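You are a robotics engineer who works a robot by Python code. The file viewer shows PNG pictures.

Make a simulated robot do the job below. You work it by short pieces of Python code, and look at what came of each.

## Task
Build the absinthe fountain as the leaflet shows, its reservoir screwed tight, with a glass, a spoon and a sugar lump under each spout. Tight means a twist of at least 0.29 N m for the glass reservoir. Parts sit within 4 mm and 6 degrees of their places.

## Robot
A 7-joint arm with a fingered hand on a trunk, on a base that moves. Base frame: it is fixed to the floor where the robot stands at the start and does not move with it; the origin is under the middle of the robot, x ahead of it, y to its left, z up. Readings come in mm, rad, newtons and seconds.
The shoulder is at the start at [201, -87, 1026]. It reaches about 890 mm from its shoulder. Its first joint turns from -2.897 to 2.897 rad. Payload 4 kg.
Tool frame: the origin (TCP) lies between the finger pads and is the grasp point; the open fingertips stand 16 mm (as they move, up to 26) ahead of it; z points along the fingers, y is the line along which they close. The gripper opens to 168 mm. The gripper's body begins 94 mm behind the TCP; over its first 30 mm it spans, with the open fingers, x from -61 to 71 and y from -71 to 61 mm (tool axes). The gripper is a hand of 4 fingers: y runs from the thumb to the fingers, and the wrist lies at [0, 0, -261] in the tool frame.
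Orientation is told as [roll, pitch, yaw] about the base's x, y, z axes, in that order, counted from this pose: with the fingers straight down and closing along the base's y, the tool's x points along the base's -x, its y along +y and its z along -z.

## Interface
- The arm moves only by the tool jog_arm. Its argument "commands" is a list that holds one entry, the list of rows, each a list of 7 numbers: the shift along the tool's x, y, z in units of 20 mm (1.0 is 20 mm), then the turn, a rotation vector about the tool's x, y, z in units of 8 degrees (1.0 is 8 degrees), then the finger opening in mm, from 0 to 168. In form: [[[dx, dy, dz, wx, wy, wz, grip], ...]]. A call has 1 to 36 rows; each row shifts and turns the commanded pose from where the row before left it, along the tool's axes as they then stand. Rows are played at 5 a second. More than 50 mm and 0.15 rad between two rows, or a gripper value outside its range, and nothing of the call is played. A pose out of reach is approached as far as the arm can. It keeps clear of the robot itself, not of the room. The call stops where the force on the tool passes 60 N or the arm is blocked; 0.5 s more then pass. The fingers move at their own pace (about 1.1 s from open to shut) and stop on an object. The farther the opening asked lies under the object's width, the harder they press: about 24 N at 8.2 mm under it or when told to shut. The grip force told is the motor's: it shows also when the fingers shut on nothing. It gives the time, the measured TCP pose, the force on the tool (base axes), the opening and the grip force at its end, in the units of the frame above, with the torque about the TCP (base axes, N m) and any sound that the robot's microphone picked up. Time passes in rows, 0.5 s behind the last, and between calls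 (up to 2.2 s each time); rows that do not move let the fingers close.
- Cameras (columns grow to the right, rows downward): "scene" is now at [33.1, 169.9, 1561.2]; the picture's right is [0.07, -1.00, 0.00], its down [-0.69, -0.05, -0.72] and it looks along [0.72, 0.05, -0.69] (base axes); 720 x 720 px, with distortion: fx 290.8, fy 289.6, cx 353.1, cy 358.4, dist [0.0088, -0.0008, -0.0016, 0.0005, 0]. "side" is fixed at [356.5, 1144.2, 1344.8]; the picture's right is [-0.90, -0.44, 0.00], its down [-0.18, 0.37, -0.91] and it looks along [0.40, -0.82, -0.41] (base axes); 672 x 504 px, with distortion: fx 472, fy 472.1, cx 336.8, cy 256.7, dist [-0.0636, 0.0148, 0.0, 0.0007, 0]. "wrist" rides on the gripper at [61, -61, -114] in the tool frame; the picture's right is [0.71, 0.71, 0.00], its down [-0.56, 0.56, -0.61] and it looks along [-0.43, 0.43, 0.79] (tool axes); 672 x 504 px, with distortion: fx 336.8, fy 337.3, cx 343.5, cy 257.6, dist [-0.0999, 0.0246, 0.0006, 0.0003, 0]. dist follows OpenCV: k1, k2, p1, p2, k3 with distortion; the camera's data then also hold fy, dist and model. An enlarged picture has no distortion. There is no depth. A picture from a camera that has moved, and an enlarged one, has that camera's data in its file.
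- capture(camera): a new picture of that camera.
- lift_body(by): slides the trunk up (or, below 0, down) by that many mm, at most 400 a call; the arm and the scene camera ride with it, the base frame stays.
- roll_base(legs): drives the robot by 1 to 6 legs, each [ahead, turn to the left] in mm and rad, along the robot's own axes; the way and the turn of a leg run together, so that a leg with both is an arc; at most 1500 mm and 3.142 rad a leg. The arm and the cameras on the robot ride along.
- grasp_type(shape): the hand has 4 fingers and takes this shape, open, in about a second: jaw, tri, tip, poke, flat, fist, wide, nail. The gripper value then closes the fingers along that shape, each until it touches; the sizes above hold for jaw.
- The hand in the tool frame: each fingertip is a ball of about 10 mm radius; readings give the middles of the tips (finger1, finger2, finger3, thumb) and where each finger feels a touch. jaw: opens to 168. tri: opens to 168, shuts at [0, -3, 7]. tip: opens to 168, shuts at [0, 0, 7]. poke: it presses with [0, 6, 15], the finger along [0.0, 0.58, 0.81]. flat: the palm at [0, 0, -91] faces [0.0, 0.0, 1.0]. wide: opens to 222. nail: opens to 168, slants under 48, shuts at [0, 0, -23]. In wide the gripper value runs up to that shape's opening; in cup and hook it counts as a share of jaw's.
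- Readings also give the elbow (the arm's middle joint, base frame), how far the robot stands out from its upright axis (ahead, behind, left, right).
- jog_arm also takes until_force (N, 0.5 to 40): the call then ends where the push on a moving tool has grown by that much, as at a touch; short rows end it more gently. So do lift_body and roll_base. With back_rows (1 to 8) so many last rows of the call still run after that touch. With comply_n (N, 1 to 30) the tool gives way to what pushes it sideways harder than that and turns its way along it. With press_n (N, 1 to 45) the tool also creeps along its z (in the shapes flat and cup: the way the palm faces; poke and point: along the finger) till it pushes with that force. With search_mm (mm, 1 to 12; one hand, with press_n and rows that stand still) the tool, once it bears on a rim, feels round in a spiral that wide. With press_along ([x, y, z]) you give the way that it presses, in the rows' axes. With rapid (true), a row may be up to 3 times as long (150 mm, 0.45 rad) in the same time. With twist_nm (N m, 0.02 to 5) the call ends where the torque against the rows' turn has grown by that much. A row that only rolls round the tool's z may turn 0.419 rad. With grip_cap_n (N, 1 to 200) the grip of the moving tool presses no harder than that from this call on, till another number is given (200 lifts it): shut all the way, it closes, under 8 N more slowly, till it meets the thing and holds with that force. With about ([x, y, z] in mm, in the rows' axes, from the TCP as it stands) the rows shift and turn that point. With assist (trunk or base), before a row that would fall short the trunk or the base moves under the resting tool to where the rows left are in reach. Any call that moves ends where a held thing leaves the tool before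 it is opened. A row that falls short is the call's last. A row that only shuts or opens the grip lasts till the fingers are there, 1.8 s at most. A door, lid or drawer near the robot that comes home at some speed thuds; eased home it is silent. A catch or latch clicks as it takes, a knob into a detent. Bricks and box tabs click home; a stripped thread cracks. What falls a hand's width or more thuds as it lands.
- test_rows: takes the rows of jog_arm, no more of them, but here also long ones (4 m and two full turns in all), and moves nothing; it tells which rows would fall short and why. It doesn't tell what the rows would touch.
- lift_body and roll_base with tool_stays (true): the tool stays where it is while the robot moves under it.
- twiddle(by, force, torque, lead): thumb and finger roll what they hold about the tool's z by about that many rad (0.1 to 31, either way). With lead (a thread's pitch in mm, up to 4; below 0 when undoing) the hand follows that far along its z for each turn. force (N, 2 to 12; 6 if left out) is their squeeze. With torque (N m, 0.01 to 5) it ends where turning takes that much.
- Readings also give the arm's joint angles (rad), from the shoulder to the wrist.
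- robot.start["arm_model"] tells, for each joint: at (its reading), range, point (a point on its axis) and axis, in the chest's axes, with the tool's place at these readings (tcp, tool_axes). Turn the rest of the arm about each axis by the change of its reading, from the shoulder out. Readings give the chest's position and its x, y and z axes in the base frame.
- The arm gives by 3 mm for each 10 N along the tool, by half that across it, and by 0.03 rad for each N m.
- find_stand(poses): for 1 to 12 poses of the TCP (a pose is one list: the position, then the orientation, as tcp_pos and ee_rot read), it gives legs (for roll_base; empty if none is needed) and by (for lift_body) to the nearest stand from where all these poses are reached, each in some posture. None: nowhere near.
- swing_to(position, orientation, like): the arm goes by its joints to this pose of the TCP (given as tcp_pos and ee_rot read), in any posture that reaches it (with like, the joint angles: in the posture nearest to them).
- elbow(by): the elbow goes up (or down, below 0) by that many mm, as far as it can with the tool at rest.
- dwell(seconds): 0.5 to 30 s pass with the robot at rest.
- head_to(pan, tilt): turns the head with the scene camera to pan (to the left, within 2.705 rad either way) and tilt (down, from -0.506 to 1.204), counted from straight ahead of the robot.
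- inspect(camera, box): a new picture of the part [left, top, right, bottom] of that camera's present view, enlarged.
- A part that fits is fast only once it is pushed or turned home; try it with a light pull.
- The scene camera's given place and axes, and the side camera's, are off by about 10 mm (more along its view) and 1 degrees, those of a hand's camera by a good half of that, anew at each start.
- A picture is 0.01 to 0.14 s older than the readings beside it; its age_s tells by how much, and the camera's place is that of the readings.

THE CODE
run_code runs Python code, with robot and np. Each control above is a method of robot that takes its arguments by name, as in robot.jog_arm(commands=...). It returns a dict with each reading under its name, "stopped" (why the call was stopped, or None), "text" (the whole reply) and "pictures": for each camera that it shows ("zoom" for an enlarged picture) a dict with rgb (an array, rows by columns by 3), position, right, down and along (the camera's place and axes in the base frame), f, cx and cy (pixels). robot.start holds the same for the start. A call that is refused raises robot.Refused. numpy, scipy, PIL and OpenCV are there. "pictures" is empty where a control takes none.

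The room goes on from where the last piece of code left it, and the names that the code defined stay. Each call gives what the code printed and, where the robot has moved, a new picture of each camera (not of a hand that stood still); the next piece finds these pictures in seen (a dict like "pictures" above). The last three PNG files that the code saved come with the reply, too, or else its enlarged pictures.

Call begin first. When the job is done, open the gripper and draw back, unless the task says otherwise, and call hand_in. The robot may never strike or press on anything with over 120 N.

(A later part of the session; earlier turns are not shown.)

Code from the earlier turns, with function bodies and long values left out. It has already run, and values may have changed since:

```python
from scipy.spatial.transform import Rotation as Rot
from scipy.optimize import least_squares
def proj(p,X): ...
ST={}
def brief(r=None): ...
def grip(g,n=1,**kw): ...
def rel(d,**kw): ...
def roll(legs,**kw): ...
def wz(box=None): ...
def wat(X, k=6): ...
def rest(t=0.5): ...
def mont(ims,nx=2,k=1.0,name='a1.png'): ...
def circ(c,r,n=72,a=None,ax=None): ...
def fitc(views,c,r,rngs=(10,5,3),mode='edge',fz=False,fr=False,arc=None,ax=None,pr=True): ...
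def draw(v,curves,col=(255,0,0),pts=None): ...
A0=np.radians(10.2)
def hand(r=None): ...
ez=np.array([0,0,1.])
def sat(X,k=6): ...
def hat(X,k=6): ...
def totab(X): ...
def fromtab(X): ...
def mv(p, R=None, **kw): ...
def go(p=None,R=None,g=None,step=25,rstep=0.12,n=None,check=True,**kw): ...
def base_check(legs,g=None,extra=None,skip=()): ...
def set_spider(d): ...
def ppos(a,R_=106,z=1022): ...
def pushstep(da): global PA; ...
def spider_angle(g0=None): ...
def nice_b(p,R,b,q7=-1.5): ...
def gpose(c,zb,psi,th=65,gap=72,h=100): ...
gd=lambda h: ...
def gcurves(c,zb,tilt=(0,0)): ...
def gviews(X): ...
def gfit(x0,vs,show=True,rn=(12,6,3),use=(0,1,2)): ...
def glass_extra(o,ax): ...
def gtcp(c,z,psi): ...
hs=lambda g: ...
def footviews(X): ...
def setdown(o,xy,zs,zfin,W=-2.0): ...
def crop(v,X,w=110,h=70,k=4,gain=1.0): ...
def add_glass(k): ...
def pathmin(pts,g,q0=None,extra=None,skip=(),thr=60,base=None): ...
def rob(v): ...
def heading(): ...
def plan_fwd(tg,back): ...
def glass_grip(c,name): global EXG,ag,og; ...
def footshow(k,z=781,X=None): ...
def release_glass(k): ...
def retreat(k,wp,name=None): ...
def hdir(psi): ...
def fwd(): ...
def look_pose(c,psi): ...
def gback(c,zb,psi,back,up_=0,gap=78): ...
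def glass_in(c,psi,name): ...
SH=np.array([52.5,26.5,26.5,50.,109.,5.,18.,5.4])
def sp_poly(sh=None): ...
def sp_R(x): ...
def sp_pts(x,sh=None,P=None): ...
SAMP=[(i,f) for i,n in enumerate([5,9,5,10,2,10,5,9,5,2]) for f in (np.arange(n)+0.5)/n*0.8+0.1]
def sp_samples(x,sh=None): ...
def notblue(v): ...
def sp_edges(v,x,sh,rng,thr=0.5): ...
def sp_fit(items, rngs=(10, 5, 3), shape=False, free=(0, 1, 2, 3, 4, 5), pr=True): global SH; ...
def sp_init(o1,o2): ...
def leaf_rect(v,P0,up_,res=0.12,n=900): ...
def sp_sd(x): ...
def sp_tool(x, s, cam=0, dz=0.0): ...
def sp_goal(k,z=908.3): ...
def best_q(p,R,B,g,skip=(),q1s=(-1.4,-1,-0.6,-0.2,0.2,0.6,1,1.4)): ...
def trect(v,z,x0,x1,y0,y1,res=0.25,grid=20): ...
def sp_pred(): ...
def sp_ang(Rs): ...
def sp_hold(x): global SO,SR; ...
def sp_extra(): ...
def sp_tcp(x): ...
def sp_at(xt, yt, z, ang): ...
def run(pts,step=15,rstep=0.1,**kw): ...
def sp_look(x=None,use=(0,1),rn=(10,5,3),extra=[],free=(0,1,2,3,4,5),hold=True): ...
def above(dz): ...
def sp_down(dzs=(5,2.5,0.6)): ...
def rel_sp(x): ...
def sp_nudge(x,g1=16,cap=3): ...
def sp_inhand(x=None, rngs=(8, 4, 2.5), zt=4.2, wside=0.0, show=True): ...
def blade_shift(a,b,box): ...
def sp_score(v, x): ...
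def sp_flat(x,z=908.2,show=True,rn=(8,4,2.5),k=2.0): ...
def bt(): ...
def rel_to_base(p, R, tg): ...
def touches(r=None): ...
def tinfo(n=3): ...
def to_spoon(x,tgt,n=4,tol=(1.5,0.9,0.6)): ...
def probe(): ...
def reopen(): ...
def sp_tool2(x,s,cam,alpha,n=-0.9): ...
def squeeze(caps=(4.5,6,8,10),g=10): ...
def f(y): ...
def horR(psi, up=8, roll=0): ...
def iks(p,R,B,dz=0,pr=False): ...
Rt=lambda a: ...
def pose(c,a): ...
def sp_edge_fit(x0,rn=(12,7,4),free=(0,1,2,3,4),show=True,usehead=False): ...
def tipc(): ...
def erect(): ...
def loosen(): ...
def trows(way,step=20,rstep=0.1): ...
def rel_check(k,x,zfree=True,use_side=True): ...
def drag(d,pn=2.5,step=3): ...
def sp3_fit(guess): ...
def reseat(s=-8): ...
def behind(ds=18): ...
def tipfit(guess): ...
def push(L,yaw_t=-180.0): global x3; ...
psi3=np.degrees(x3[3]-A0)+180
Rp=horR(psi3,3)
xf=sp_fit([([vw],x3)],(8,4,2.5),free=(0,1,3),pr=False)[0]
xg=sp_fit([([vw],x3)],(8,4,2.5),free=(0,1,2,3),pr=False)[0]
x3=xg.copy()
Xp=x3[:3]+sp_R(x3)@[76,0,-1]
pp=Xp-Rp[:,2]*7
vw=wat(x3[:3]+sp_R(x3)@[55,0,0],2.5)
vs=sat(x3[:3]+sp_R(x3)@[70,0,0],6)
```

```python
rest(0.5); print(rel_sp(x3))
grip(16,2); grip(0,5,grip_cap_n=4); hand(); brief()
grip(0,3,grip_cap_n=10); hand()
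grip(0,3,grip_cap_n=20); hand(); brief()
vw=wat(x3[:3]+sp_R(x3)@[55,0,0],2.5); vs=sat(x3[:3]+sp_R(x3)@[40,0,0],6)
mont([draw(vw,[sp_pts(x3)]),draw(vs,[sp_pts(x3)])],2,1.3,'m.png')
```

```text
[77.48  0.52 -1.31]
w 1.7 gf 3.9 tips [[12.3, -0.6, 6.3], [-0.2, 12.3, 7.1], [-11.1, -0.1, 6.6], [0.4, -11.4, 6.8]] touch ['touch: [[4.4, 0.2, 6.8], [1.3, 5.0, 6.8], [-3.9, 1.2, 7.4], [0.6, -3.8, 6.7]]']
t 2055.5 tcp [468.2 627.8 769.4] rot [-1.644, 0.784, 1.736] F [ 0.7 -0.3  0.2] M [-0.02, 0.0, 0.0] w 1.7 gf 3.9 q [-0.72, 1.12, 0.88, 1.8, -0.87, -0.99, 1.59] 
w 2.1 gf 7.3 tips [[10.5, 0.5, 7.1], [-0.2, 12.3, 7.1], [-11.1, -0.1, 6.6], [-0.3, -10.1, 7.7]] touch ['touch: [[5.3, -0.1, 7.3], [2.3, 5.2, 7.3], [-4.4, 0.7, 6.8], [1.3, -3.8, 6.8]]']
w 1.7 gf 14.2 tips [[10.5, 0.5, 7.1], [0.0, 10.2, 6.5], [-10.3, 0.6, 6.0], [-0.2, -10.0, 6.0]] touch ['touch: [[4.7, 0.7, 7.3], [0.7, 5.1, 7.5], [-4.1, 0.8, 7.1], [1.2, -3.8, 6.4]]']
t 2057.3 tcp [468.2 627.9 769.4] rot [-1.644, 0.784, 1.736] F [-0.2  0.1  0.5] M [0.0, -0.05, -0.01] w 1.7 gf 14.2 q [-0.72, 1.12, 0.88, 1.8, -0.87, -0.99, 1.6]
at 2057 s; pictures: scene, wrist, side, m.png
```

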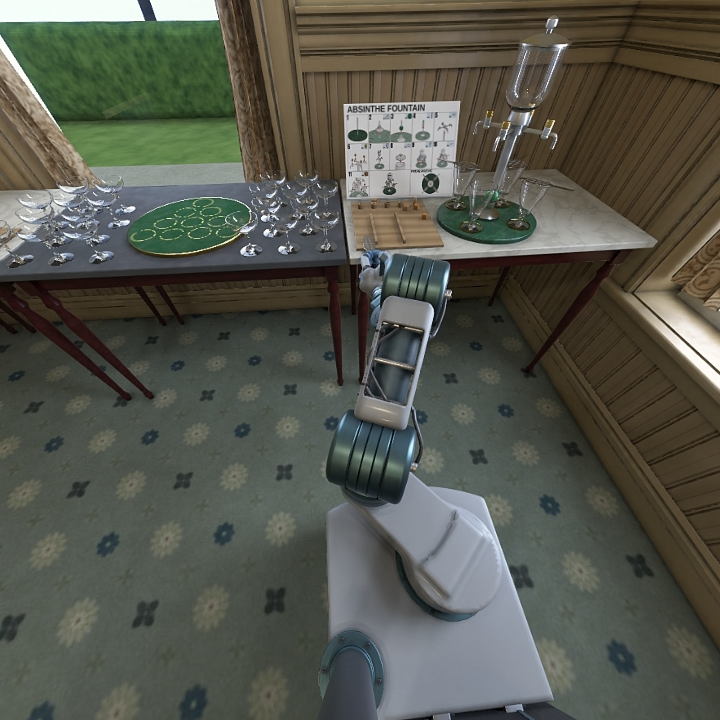

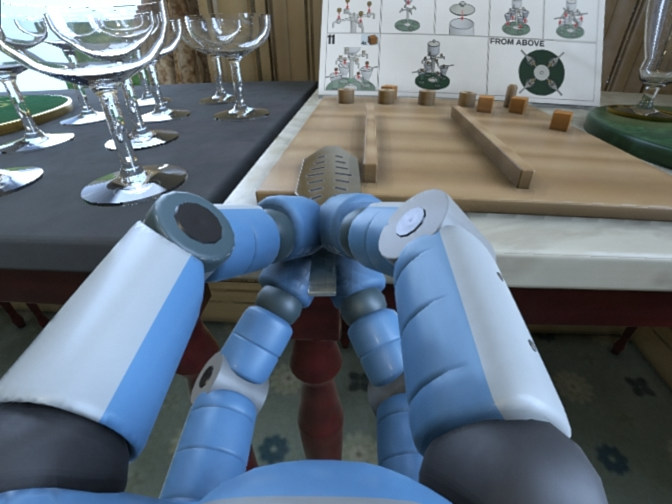

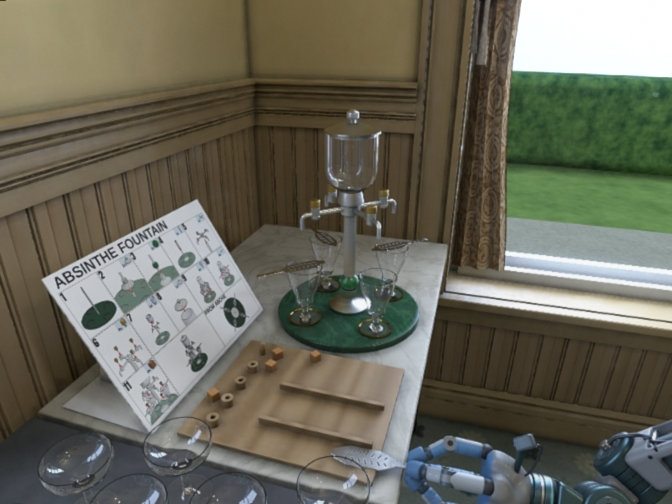

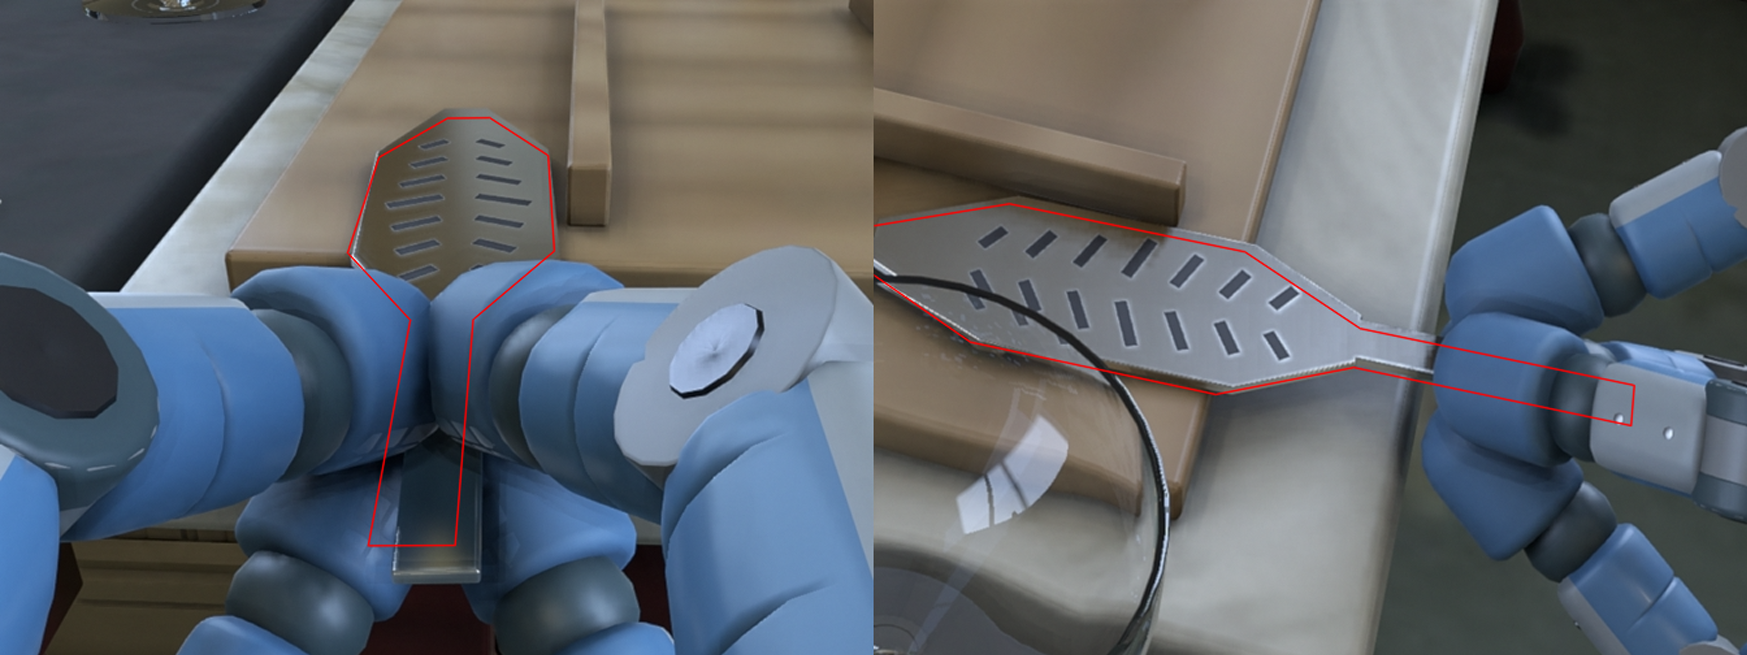

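```python
grip(0,4,grip_cap_n=24); hand()
sp_hold(x3)
rel(ez*12+hdir(0)*0,step=1.5,check=False); rest(0.8); hand(); brief()
def sp_ax(x=None,rn=(10,6,3),show=True,side=True):
    x=sp_pred() if x is None else x
    vw=wat(x[:3]+sp_R(x)@[50,0,0],2.2); vs=sat(x[:3]+sp_R(x)@[15,0,0],6)
    xf=sp_fit([([vw,vs] if side else [vw],x)],rn,pr=False)[0]
    print('tab',totab(xf[:3]),np.degrees(xf[3:]-[A0,0,0]),'tips',rel_sp(xf))
    if show: mont([draw(vw,[sp_pts(xf)]),draw(vs,[sp_pts(xf)])],2,1.3,'m.png')
    return xf
xa=sp_ax()
```

```text
w 2.4 gf 16.6 tips [[10.5, 0.5, 7.1], [-0.2, 10.2, 5.2], [-10.3, 0.6, 6.0], [-0.6, -8.3, 6.5]] touch ['touch: [[4.5, 0.6, 6.1], [0.1, 5.2, 5.8], [-3.5, 1.0, 5.7], [1.4, -3.7, 6.5]]']
tips middle on spoon: s 77.5 t 0.5 n -1.3
w 2.2 gf 16.7 tips [[10.5, 0.5, 7.1], [-0.2, 10.2, 5.2], [-10.3, 0.6, 6.0], [-0.6, -8.3, 6.5]] touch ['touch: [[5.2, 1.0, 6.1], [0.5, 4.9, 6.2], [-4.4, 1.4, 6.5], [1.0, -4.3, 6.3]]']
t 2060.9 tcp [469.  630.6 779.5] rot [-1.642, 0.784, 1.738] F [ 0.5  0.8 -0.7] M [-0.02, 0.02, 0.0] w 2.2 gf 16.7 q [-0.71, 1.11, 0.84, 1.83, -0.84, -0.98, 1.63] 
tab [-134.08  431.3   781.73] [-176.36   -0.45    0.86] tips [79.87 -2.86 -1.26]
at 2061 s; pictures: scene, wrist, side, m.png
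```

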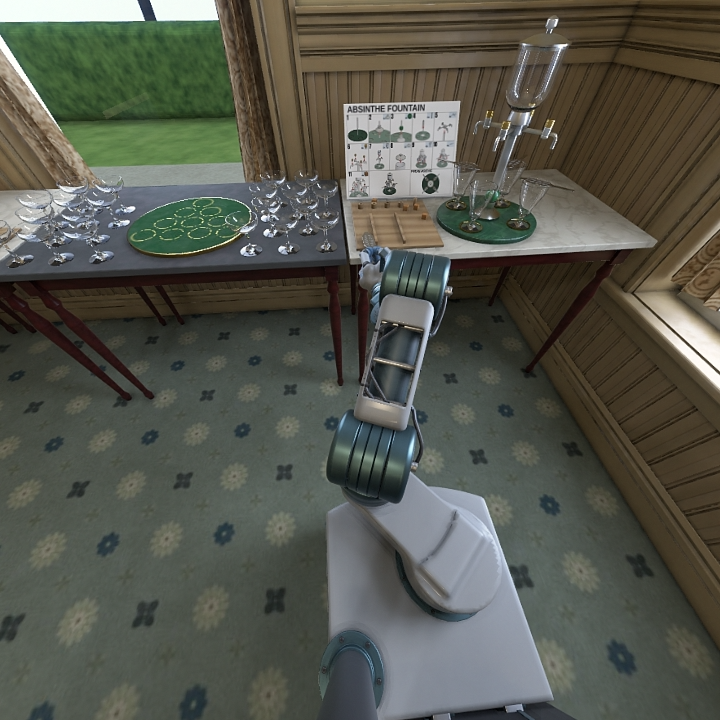

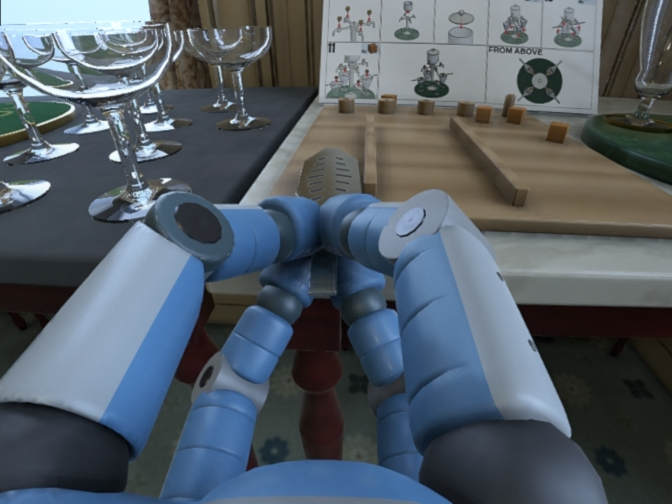

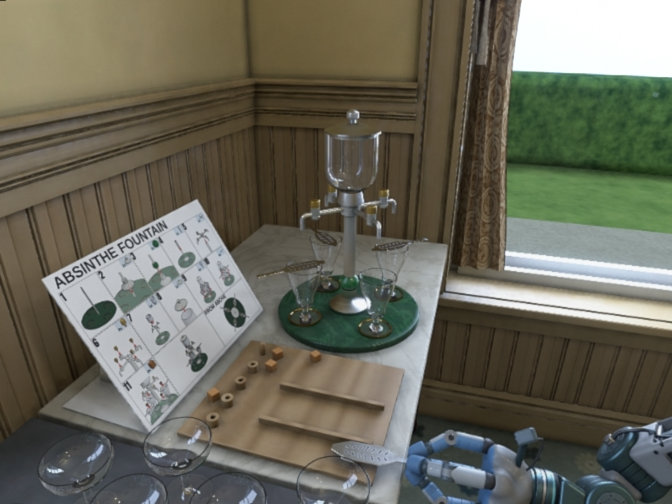

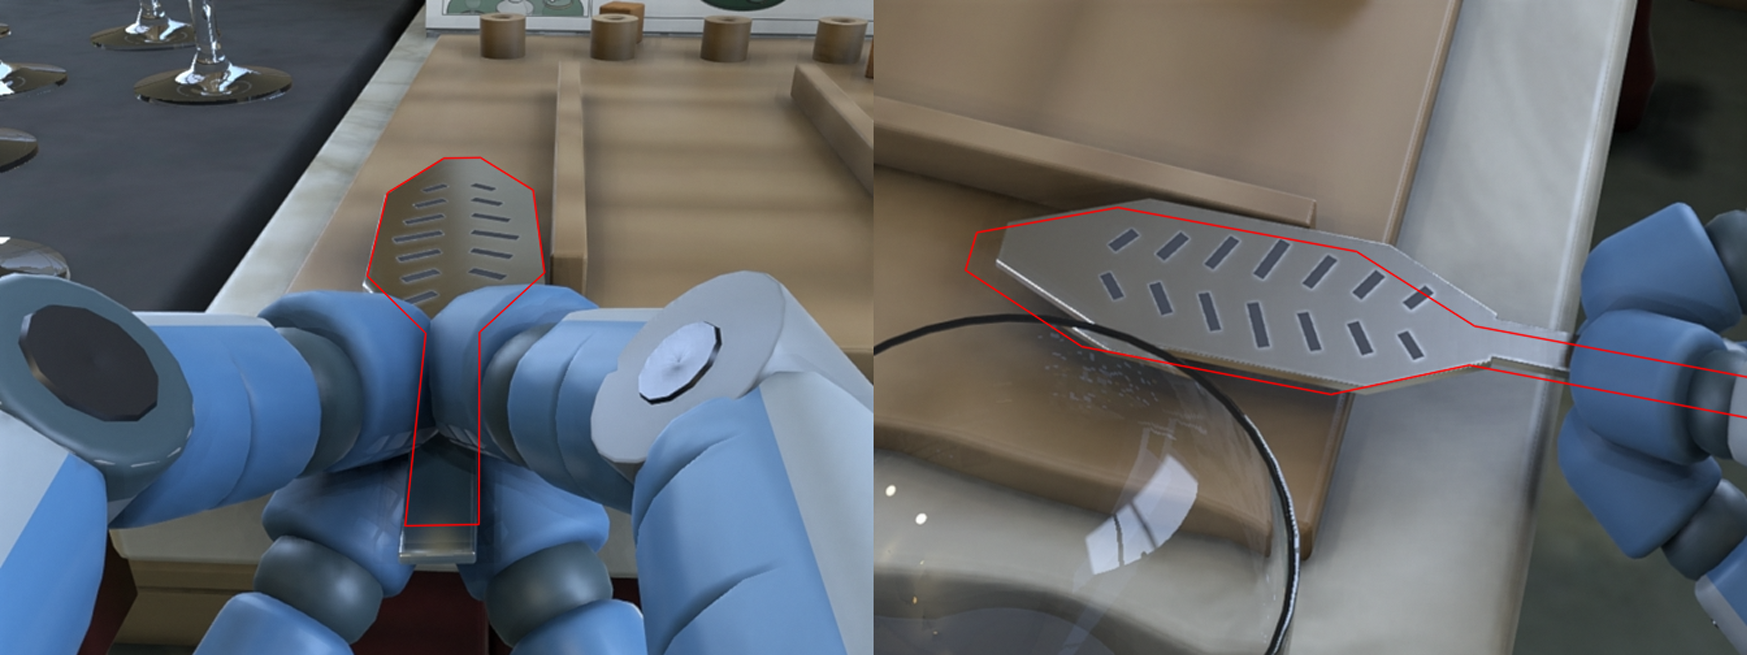

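```python
box=[230,130,420,310]
a=wz(box); rest(5); b=wz(box)
print(SH)
mont([np.asarray(a['rgb']),np.asarray(b['rgb'])],2,1.4,'m.png'); print(np.asarray(a['rgb']).shape)
```

```text
[ 51.63  24.82  24.82  50.34 104.68   4.9   17.87   4.81]
(506, 672, 3)
at 2066 s; pictures: scene, wrist, side, m.png
```

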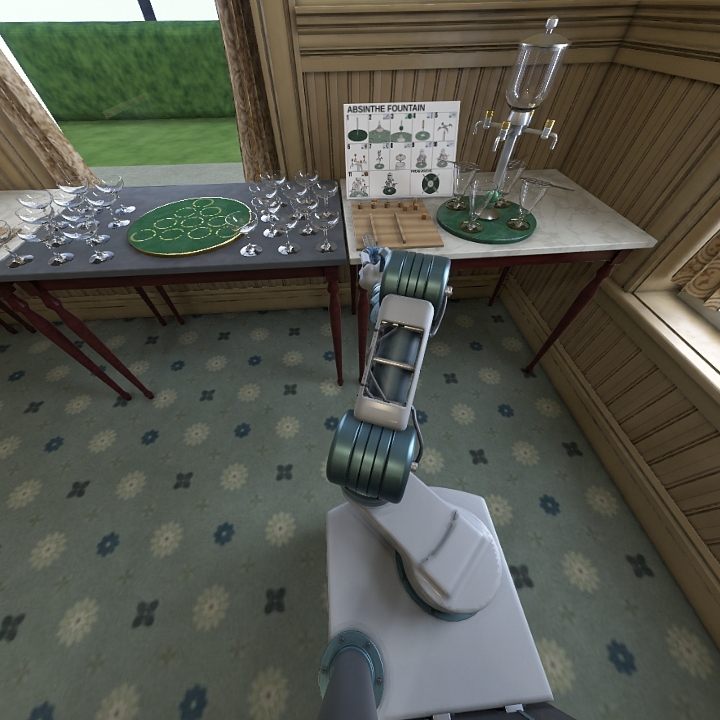

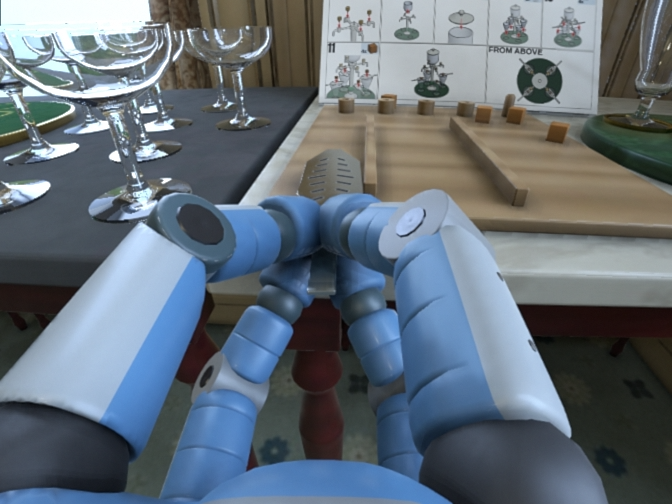

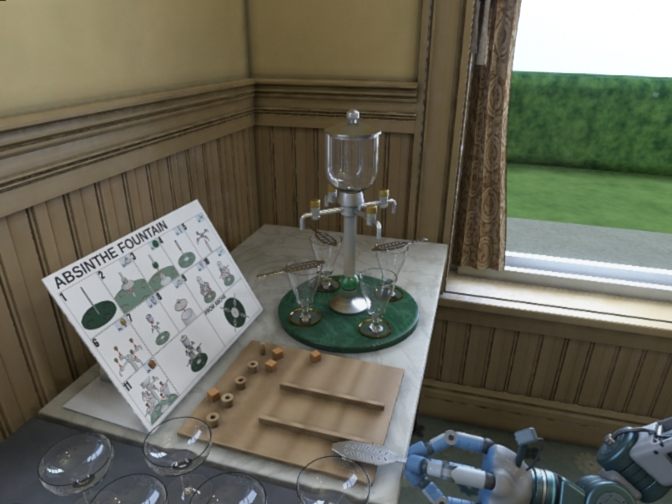

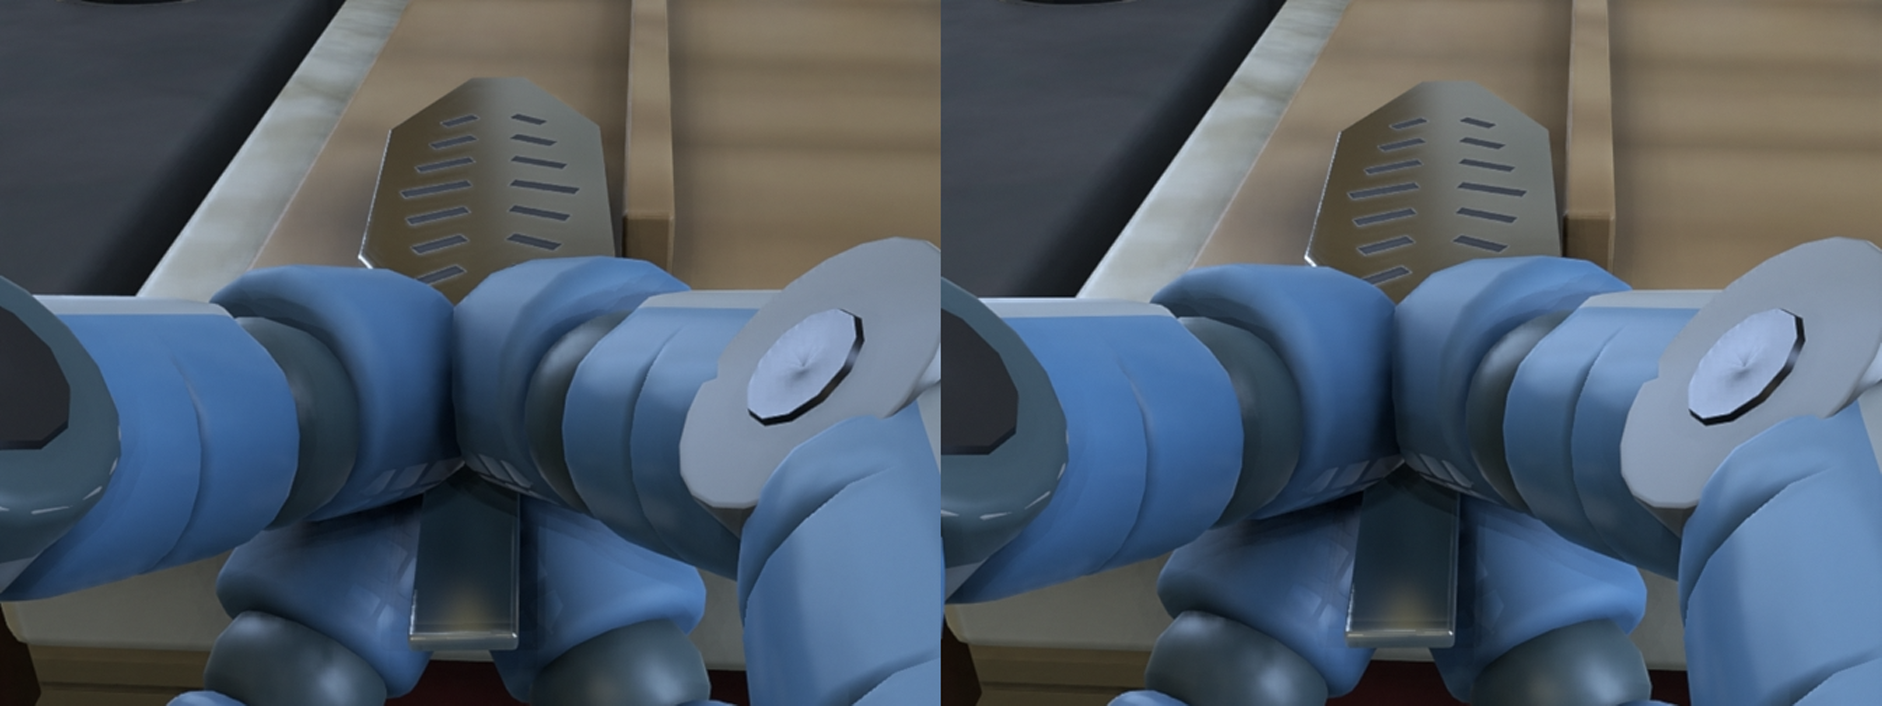

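```python
print(sp_poly().round(1).tolist())
Pq=np.array([[-SH[0],-SH[5]],[-SH[0],SH[5]],[-SH[1],-SH[6]],[-SH[1],SH[6]],[SH[2],-SH[6]],[SH[4],-SH[7]],[SH[4],SH[7]]])
uv=(np.array([[1421,83],[1468,82],[1341,130],[1548,130],[1307,257],[1349,633],[1452,633]])-[941,0]+0.5)/1.4-0.5
piv=ST['p']+ST['R']@[0,0,6.]
def f(y):
    T=sp_R(y).T@(piv-y[:3]); return np.r_[(proj(b,sp_pts(y,P=Pq))-uv).ravel(),(T[2]+1)*1.0]
s=least_squares(f,xa,x_scale=[1,1,1,.02,.02,.05]); xa=s.x; print(s.fun.round(1)); print('tab',totab(xa[:3]),np.degrees(xa[3:]-[A0,0,0])); sp_hold(xa)
GOAL=sp_goal(3,908.3)
pg,Rg=sp_tcp(GOAL); print(totab(pg),np.degrees(Rot.from_matrix(Rg@horR(-45,3).T).as_rotvec()))
pre=pg+ez*20+hdir(135)*55-hdir(0)*147
w=[(ST['p'],ST['R']),(ST['p']+ez*60-hdir(0)*20,ST['R']),(fromtab([-290,330,925]),horR(-20,3)),(pre,Rg)]
print(totab(pre)); print(pathmin(w,0,extra=sp_extra(),skip=('sp3',),thr=80)); trows(w)
```

```text
[[-51.6, -4.9], [-24.8, -17.9], [24.8, -17.9], [50.3, -4.8], [104.7, -4.8], [104.7, 4.8], [50.3, 4.8], [24.8, 17.9], [-24.8, 17.9], [-51.6, 4.9]]
[-0.2 -1.1  3.3 -0.6 -1.5  1.5 -1.3  0.8 -0.8 -0.4 -0.5 -0.   1.  -0.2  1.3]
tab [-137.05  430.29  781.22] [-177.23   -1.26    0.41]
tips middle on spoon: s 76.9 t -2.5 n 0.3
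[-138.13  141.72  908.42] [ 1.12  0.9  -0.5 ]
[-324.02  180.61  928.42]
([(3.5, 'railL', 'held'), (8.6, 'tray', 'held'), (9.1, 'table', 't1'), (66.1, 'coupes', 'held')], np.float64(0.0), array([-0.9 ,  1.23,  0.48,  1.73,  0.58, -0.58,  2.69]))
19
every row is in reach
fingertips at the last pose, as now bent (base frame): [[410.0, 356.0, 938.0], [410.0, 357.0, 922.0], [418.0, 369.0, 923.0], [418.0, 368.0, 936.0]]
at 2066 s; pictures: scene, wrist, side
```

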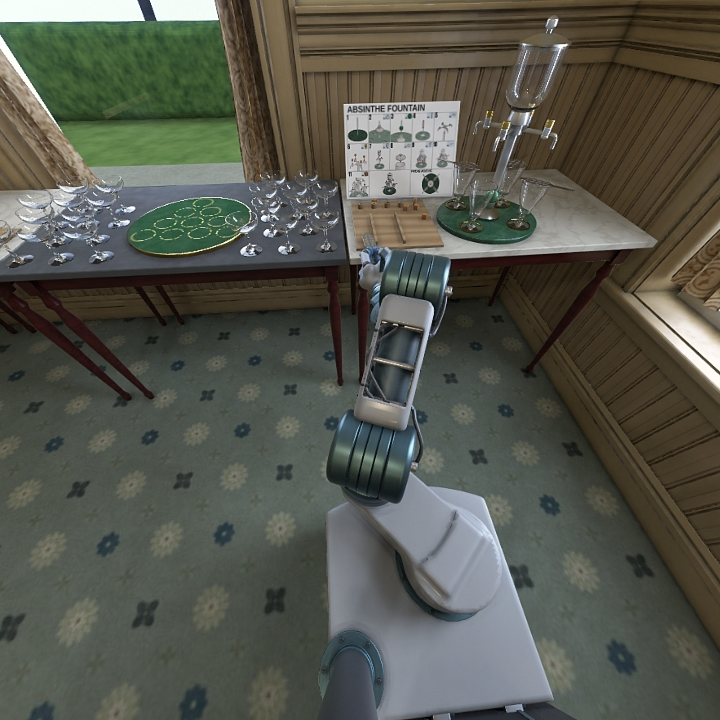

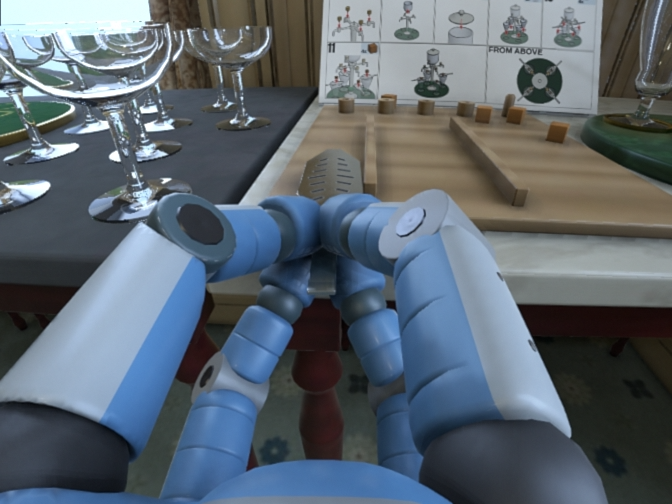

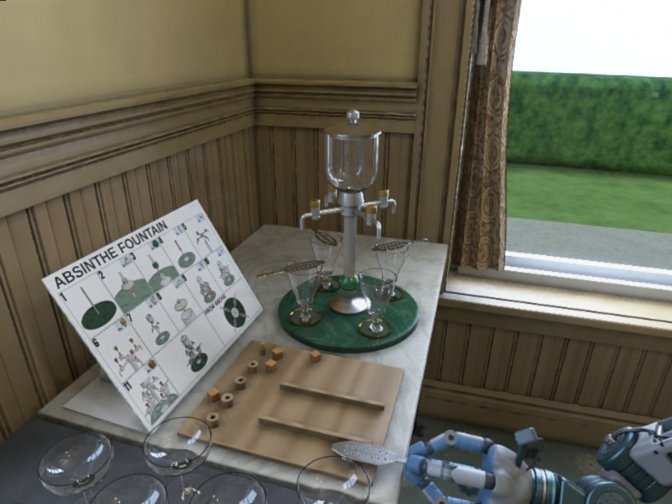

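```python
pre=fromtab([-255,205,930])
w=[(ST['p'],ST['R']),(ST['p']+ez*60,ST['R']),(fromtab([-230,330,920]),horR(-20,3)),(pre,Rg)]
print(pathmin(w,0,extra=sp_extra(),skip=('sp3',),thr=80))
run(w[1:],step=12,rstep=0.05); rest(0.5); brief(); hand()
c=wz(box)
lg=[[110,0]]
if base_check(lg,extra=sp_extra(),skip=('sp3',)): roll(lg)
print(totab(ST['p']))
d=wz(box)
mont([draw(c,[sp_pts(np.r_[c['tp']+c['tR']@SO,sp_ang(c['tR']@SR)])]),draw(d,[sp_pts(sp_pred())])],2,1.4,'m.png')
```

```text
([(3.5, 'railL', 'held'), (8.6, 'tray', 'held'), (9.1, 'table', 't1'), (47.8, 'G3', 'held'), (66.1, 'coupes', 'held')], np.float64(0.0), array([-0.84,  1.04,  0.65,  1.43,  0.67, -0.44,  2.67]))
t 2073.3 tcp [474.8 405.4 927.7] rot [-1.611, 0.777, 0.926] F [ 0.  -0.3  0.4] M [0.03, 0.04, -0.01] w 1.8 gf 16.9 q [-0.83, 1.02, 0.66, 1.45, 0.69, -0.47, 2.7] 
w 1.8 gf 16.9 tips [[10.5, 0.5, 7.1], [-0.2, 10.2, 5.2], [-8.5, -0.2, 6.0], [-0.3, -9.0, 5.9]] touch ['touch: [[6.0, 0.9, 5.9], [0.3, 5.7, 6.5], [-3.5, 2.0, 6.3], [2.3, -2.7, 5.4]]']
base ymin 126 xmin -1289 leg 467 [(19.3, 'G3', 'held'), (70.0, 'spider', 'held')] end [-916.57  396.02] 0.009
[-254.11  206.16  927.7 ]
at 2073 s; pictures: scene, wrist, side, m.png
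```

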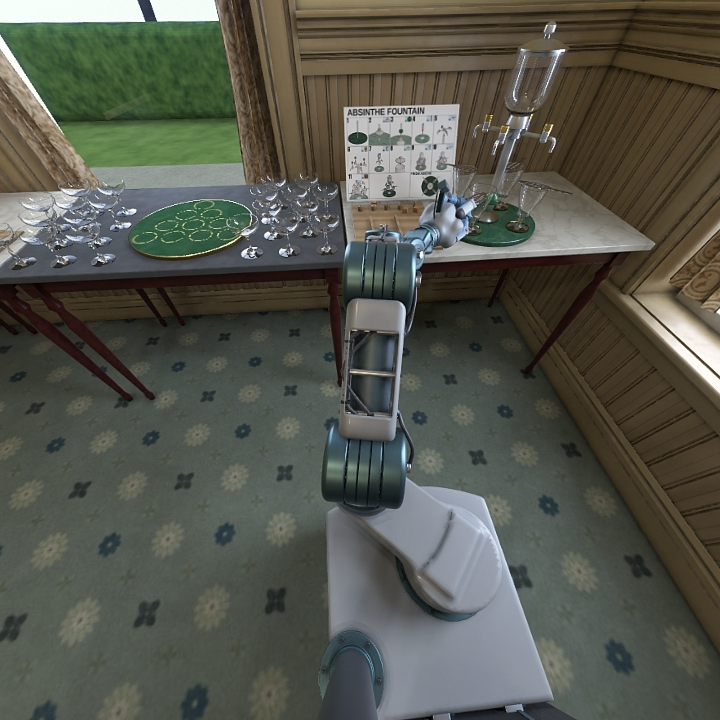

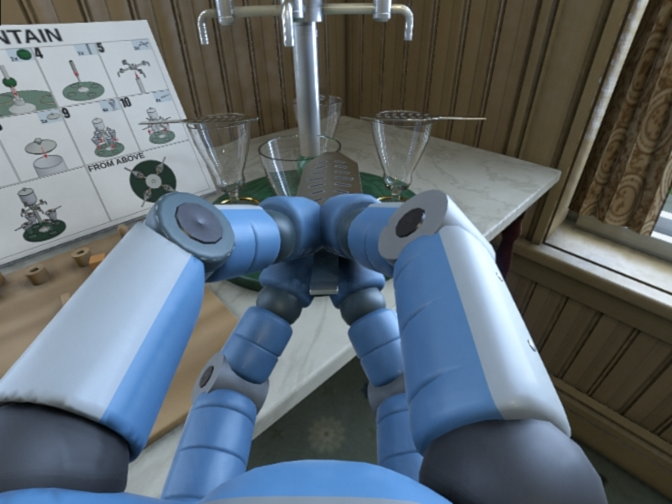

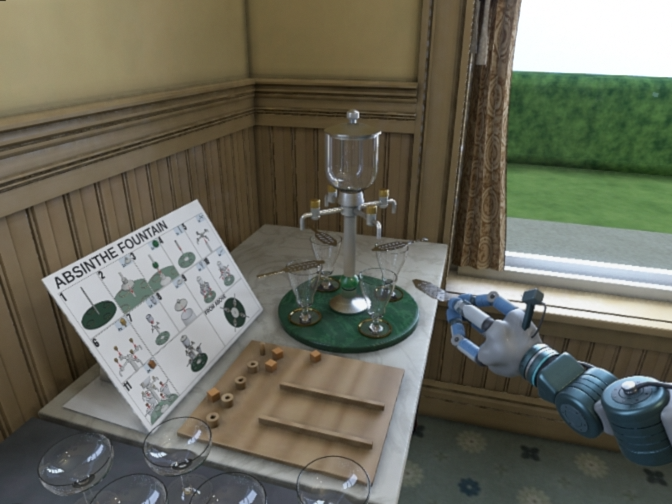

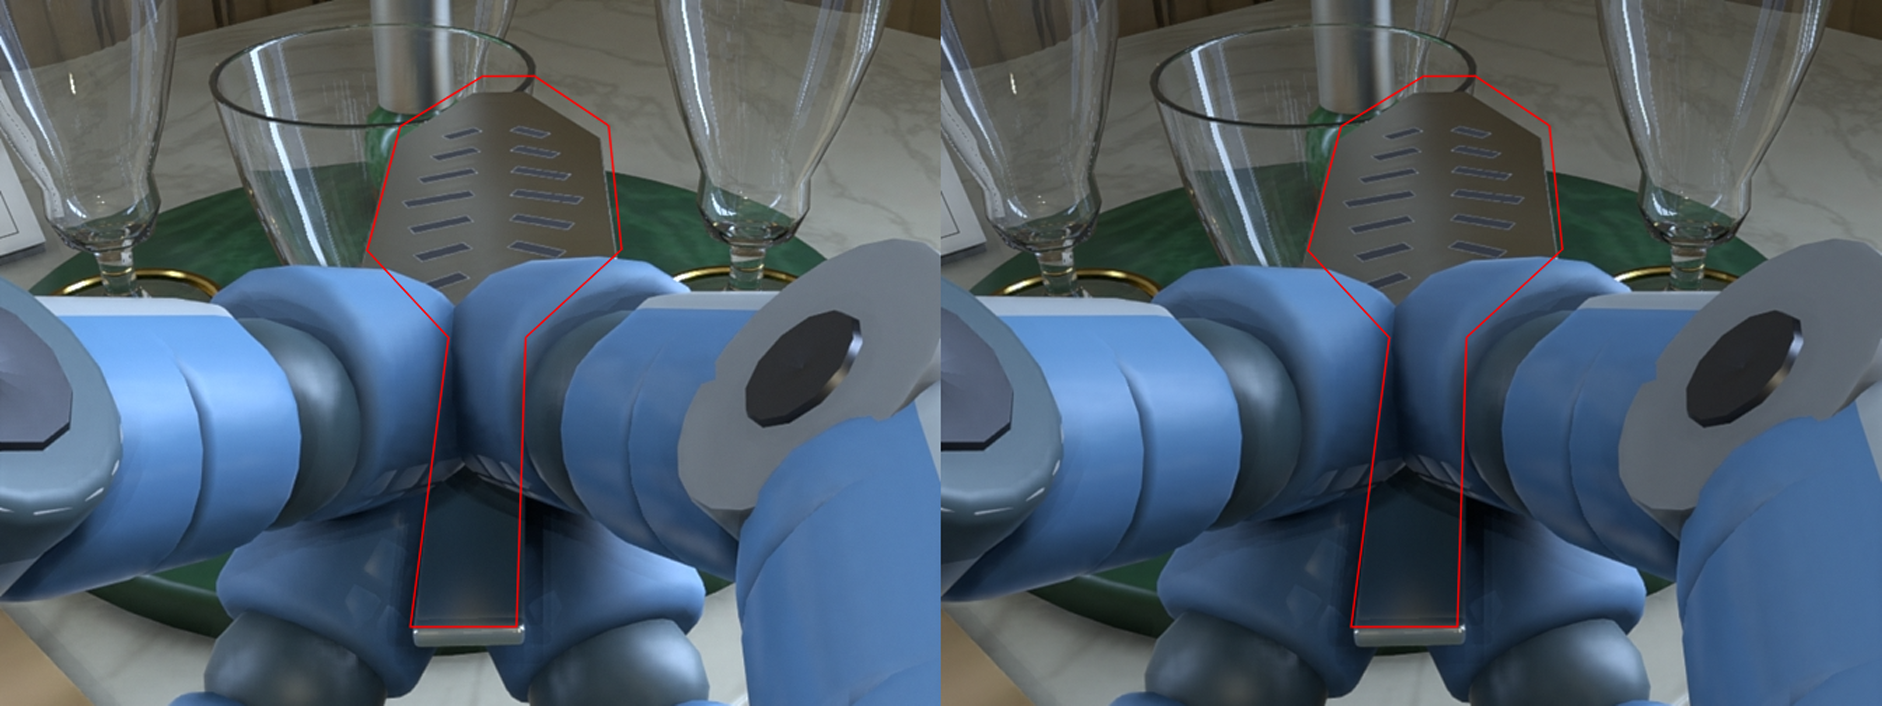

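```python
rel(ez*8,step=4,check=False)
if base_check(lg,extra=sp_extra(),skip=('sp3',)):
    roll(lg)
    p1,R1=sp_tcp(above(14))
    print(pathmin([(ST['p'],ST['R']),(p1,R1)],0,extra=sp_extra(),skip=('sp3',),thr=60))
    go(p1,R1,step=8,rstep=0.03); rest(0.5); brief(); hand()
    x=sp_pred(); d=wz(box); vs=sat(x[:3]+sp_R(x)@[15,0,0],6); vh=hat(x[:3]+sp_R(x)@[15,0,0],6)
    rim=circ(np.r_[GOAL[:2],906.3],38.8)
    mont([draw(d,[sp_pts(x),rim])[:504],draw(vs,[sp_pts(x),rim]),draw(vh,[sp_pts(x),rim])[100:604,24:]],2,1.4,'m.png')
```

```text
base ymin 126 xmin -1289 leg 467 [(27.7, 'G3', 'held'), (61.8, 'spider', 'held')] end [-916.57  396.02] 0.009
base [-216.1, 474.6, 0.18]
([(14.0, 'G3', 'held'), (48.9, 'rod', 'held')], np.float64(0.0), array([-0.7 ,  1.03,  0.68,  1.43,  0.55, -0.5 ,  2.63]))
t 2078.9 tcp [601.5 364.  922.4] rot [-1.613, 0.778, 0.924] F [-0.6 -0.2  0.1] M [0.04, 0.01, -0.04] w 2.3 gf 16.4 q [-0.7, 1.02, 0.68, 1.42, 0.56, -0.5, 2.64] 
w 2.3 gf 16.4 tips [[9.5, 0.6, 7.7], [-0.2, 10.2, 5.2], [-8.5, -0.2, 6.0], [-0.3, -9.0, 5.9]] touch ['touch: [[5.6, 0.6, 6.1], [1.0, 6.6, 5.6], [-4.4, 1.6, 6.3], [2.6, -4.2, 6.2]]']
at 2079 s; pictures: scene, wrist, side, m.png
```

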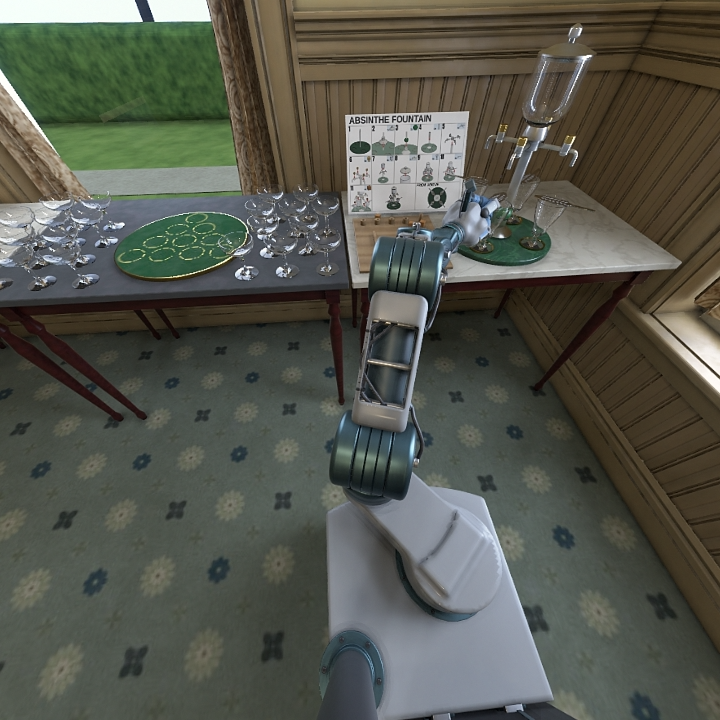

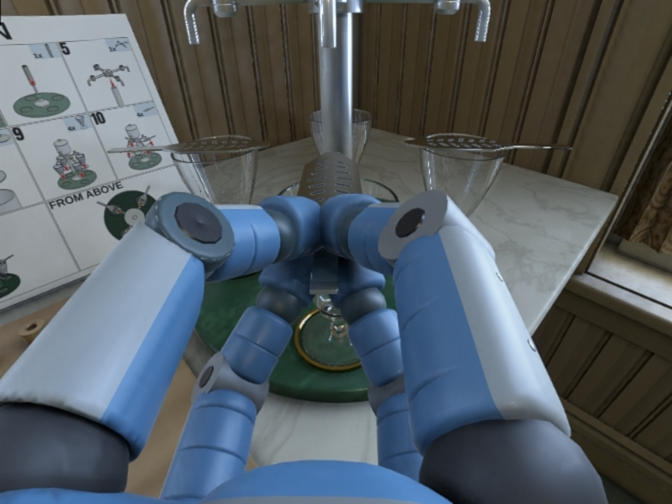

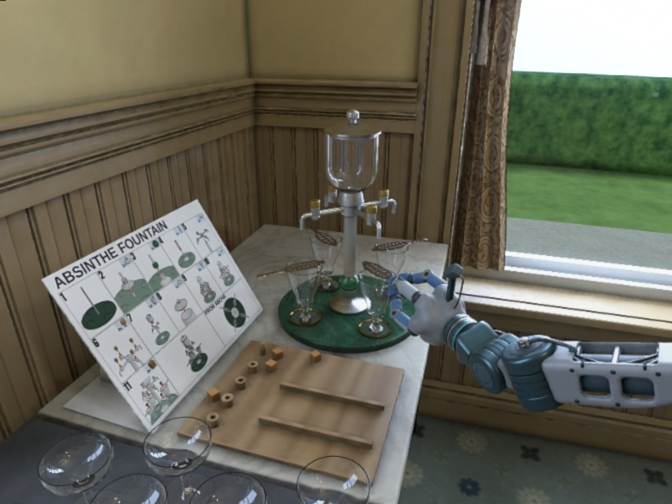

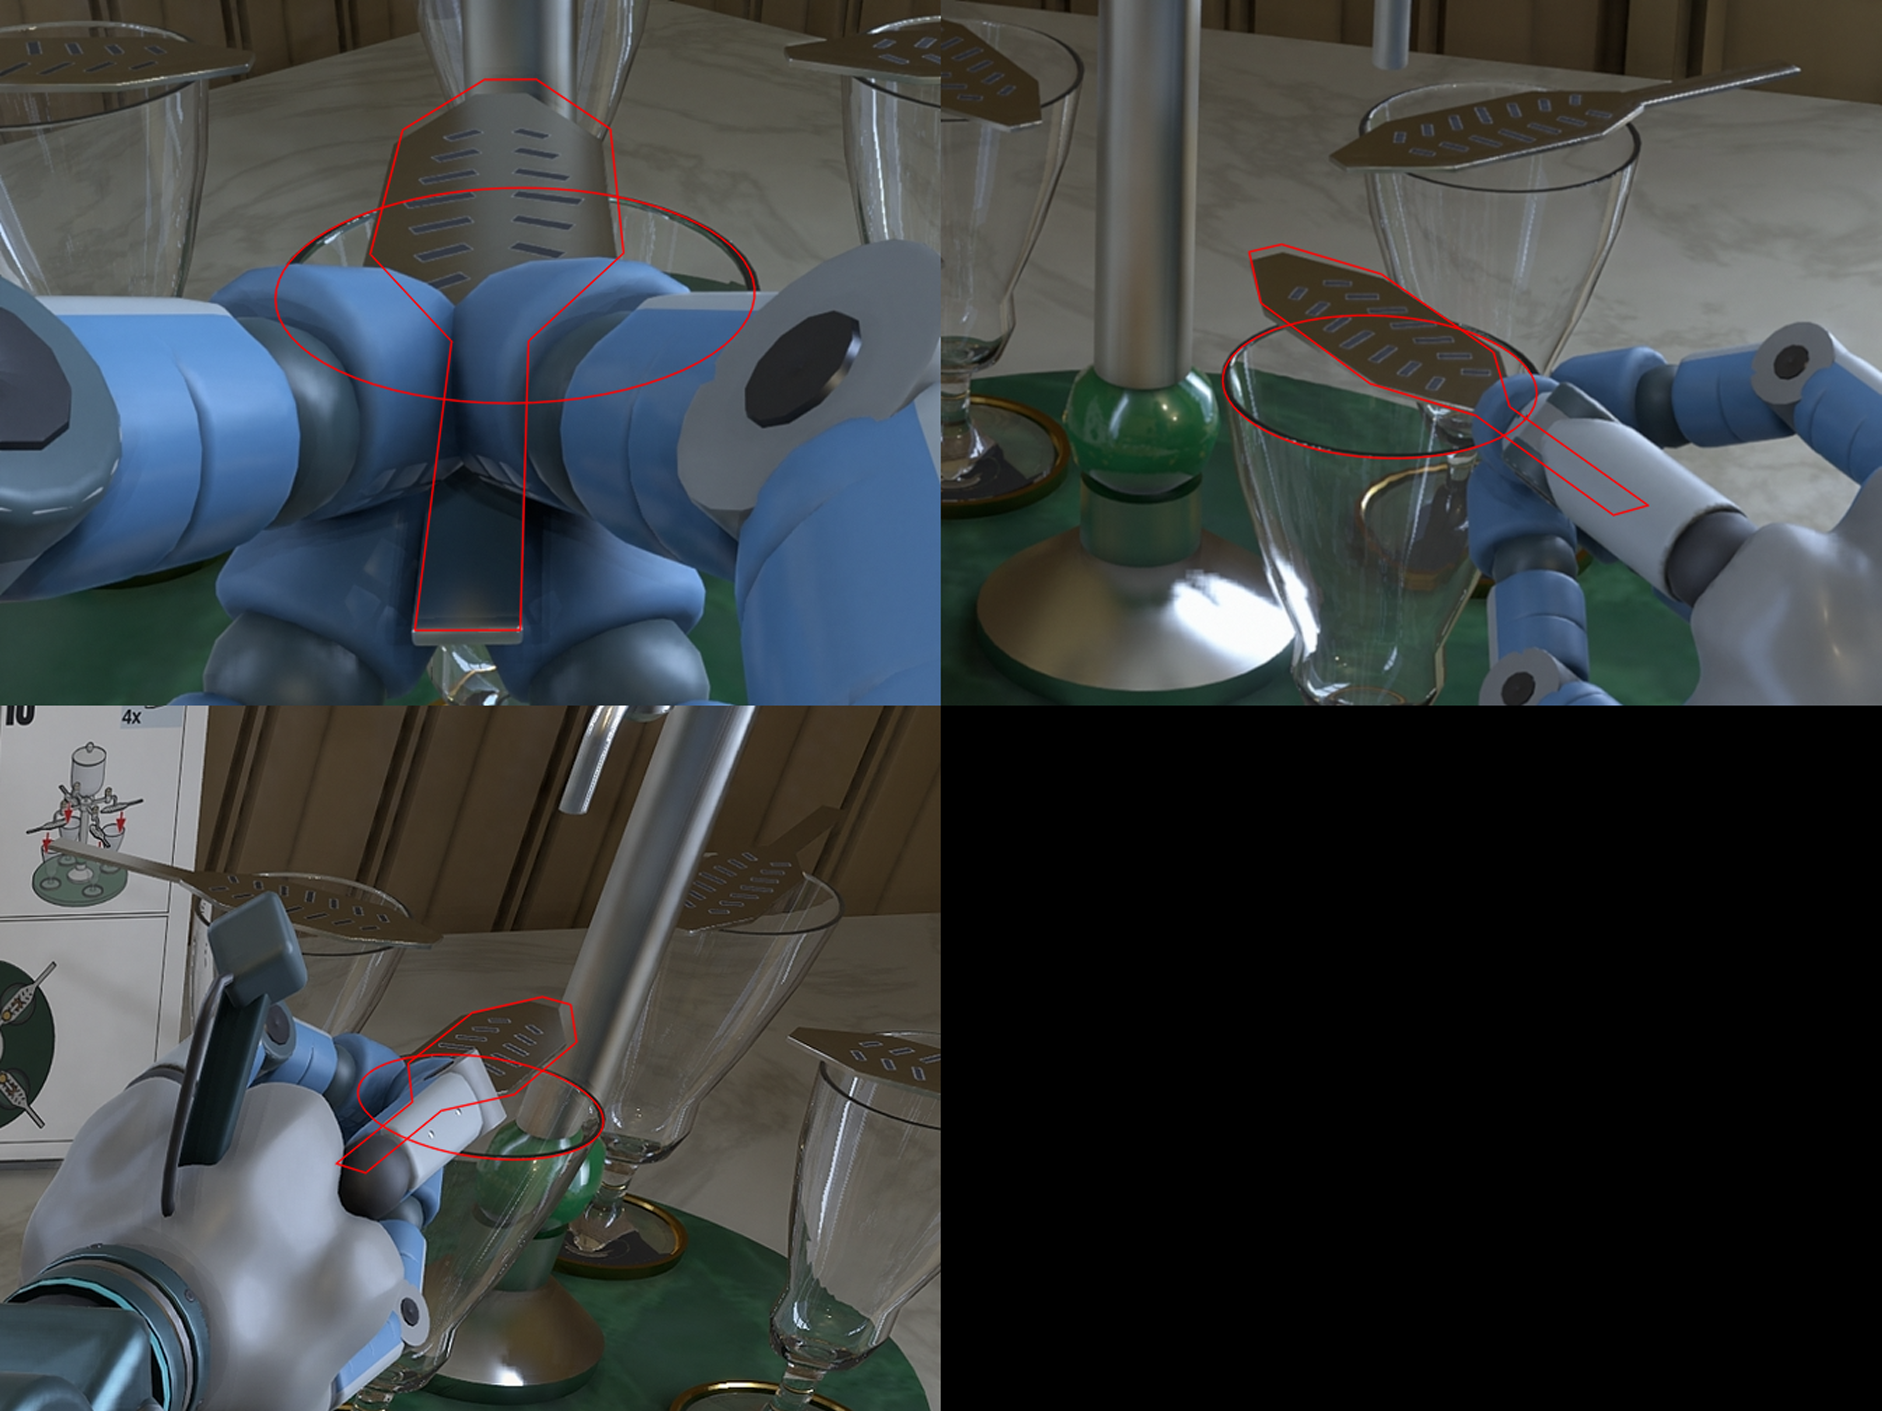

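```python
Pq2=Pq[[0,1,2,3,5,6]]
uv=(np.array([[474,94],[521,94],[394,144],[602,140],[413,629],[522,629]])+0.5)/1.4-0.5
piv=ST['p']+ST['R']@[0,0,6.]; x=sp_pred()
for rng in (8,4):
    E=[(v_,sp_edges(v_,x,SH,rng)) for v_ in (vs,vh)]
    def f(y):
        A,_=sp_samples(y,SH); T=sp_R(y).T@(piv-y[:3]); out=[(proj(d,sp_pts(y,P=Pq2))-uv).ravel(),[(T[2]+1)*1.0]]
        for v_,e in E:
            e=e[[SAMP[int(i)][0] in (0,1,7,8,9) for i in e[:,0]]]
            r_=((proj(v_,A[e[:,0].astype(int)])-e[:,1:3])*e[:,3:5]).sum(1); out.append(0.4*np.sign(r_)*0.8*np.sqrt(np.log1p((r_/0.8)**2)))
        return np.concatenate(out)
    s=least_squares(f,x,x_scale=[1,1,1,.02,.02,.05]); x=s.x
print(s.fun[:13].round(1)); print('err',sp_R(GOAL).T@(x[:3]-GOAL[:3]),np.degrees(x[3:]-GOAL[3:])); sp_hold(x)
rm=fitc([vs,vh],np.r_[GOAL[:2],906.3],38.8,rngs=(6,4,3),mode='dark',fz=False,fr=True,pr=False); print('rim',sp_R(GOAL).T@(rm[:3]-GOAL[:3]))
p1,R1=sp_tcp(above(6)); mv(p1,R1,step=2); rest(0.5)
x=sp_pred(); print('err',sp_R(GOAL).T@(x[:3]-GOAL[:3]),np.degrees(x[3:]-GOAL[3:]))
d=wz(box); vs=sat(x[:3]+sp_R(x)@[15,0,0],6); vh=hat(x[:3]+sp_R(x)@[15,0,0],6)
mont([draw(d,[sp_pts(x),rim])[:504],draw(vs,[sp_pts(x),rim]),draw(vh,[sp_pts(x),rim])[100:604,24:]],2,1.4,'m.png')
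```

```text
[-0.7  0.4  3.  -0.2 -1.7 -0.6 -0.7 -0.1  0.   0.7  0.2 -0.6 -0.5]
err [ 2.94 -3.04 13.77] [0.8  1.57 0.38]
tips middle on spoon: s 73.8 t -2.4 n -1.5
rim [ 1.38 -0.12 -0.67]
err [1.31 1.68 5.5 ] [ 0.27  0.39 -0.12]
at 2081 s; pictures: scene, wrist, side, m.png
```

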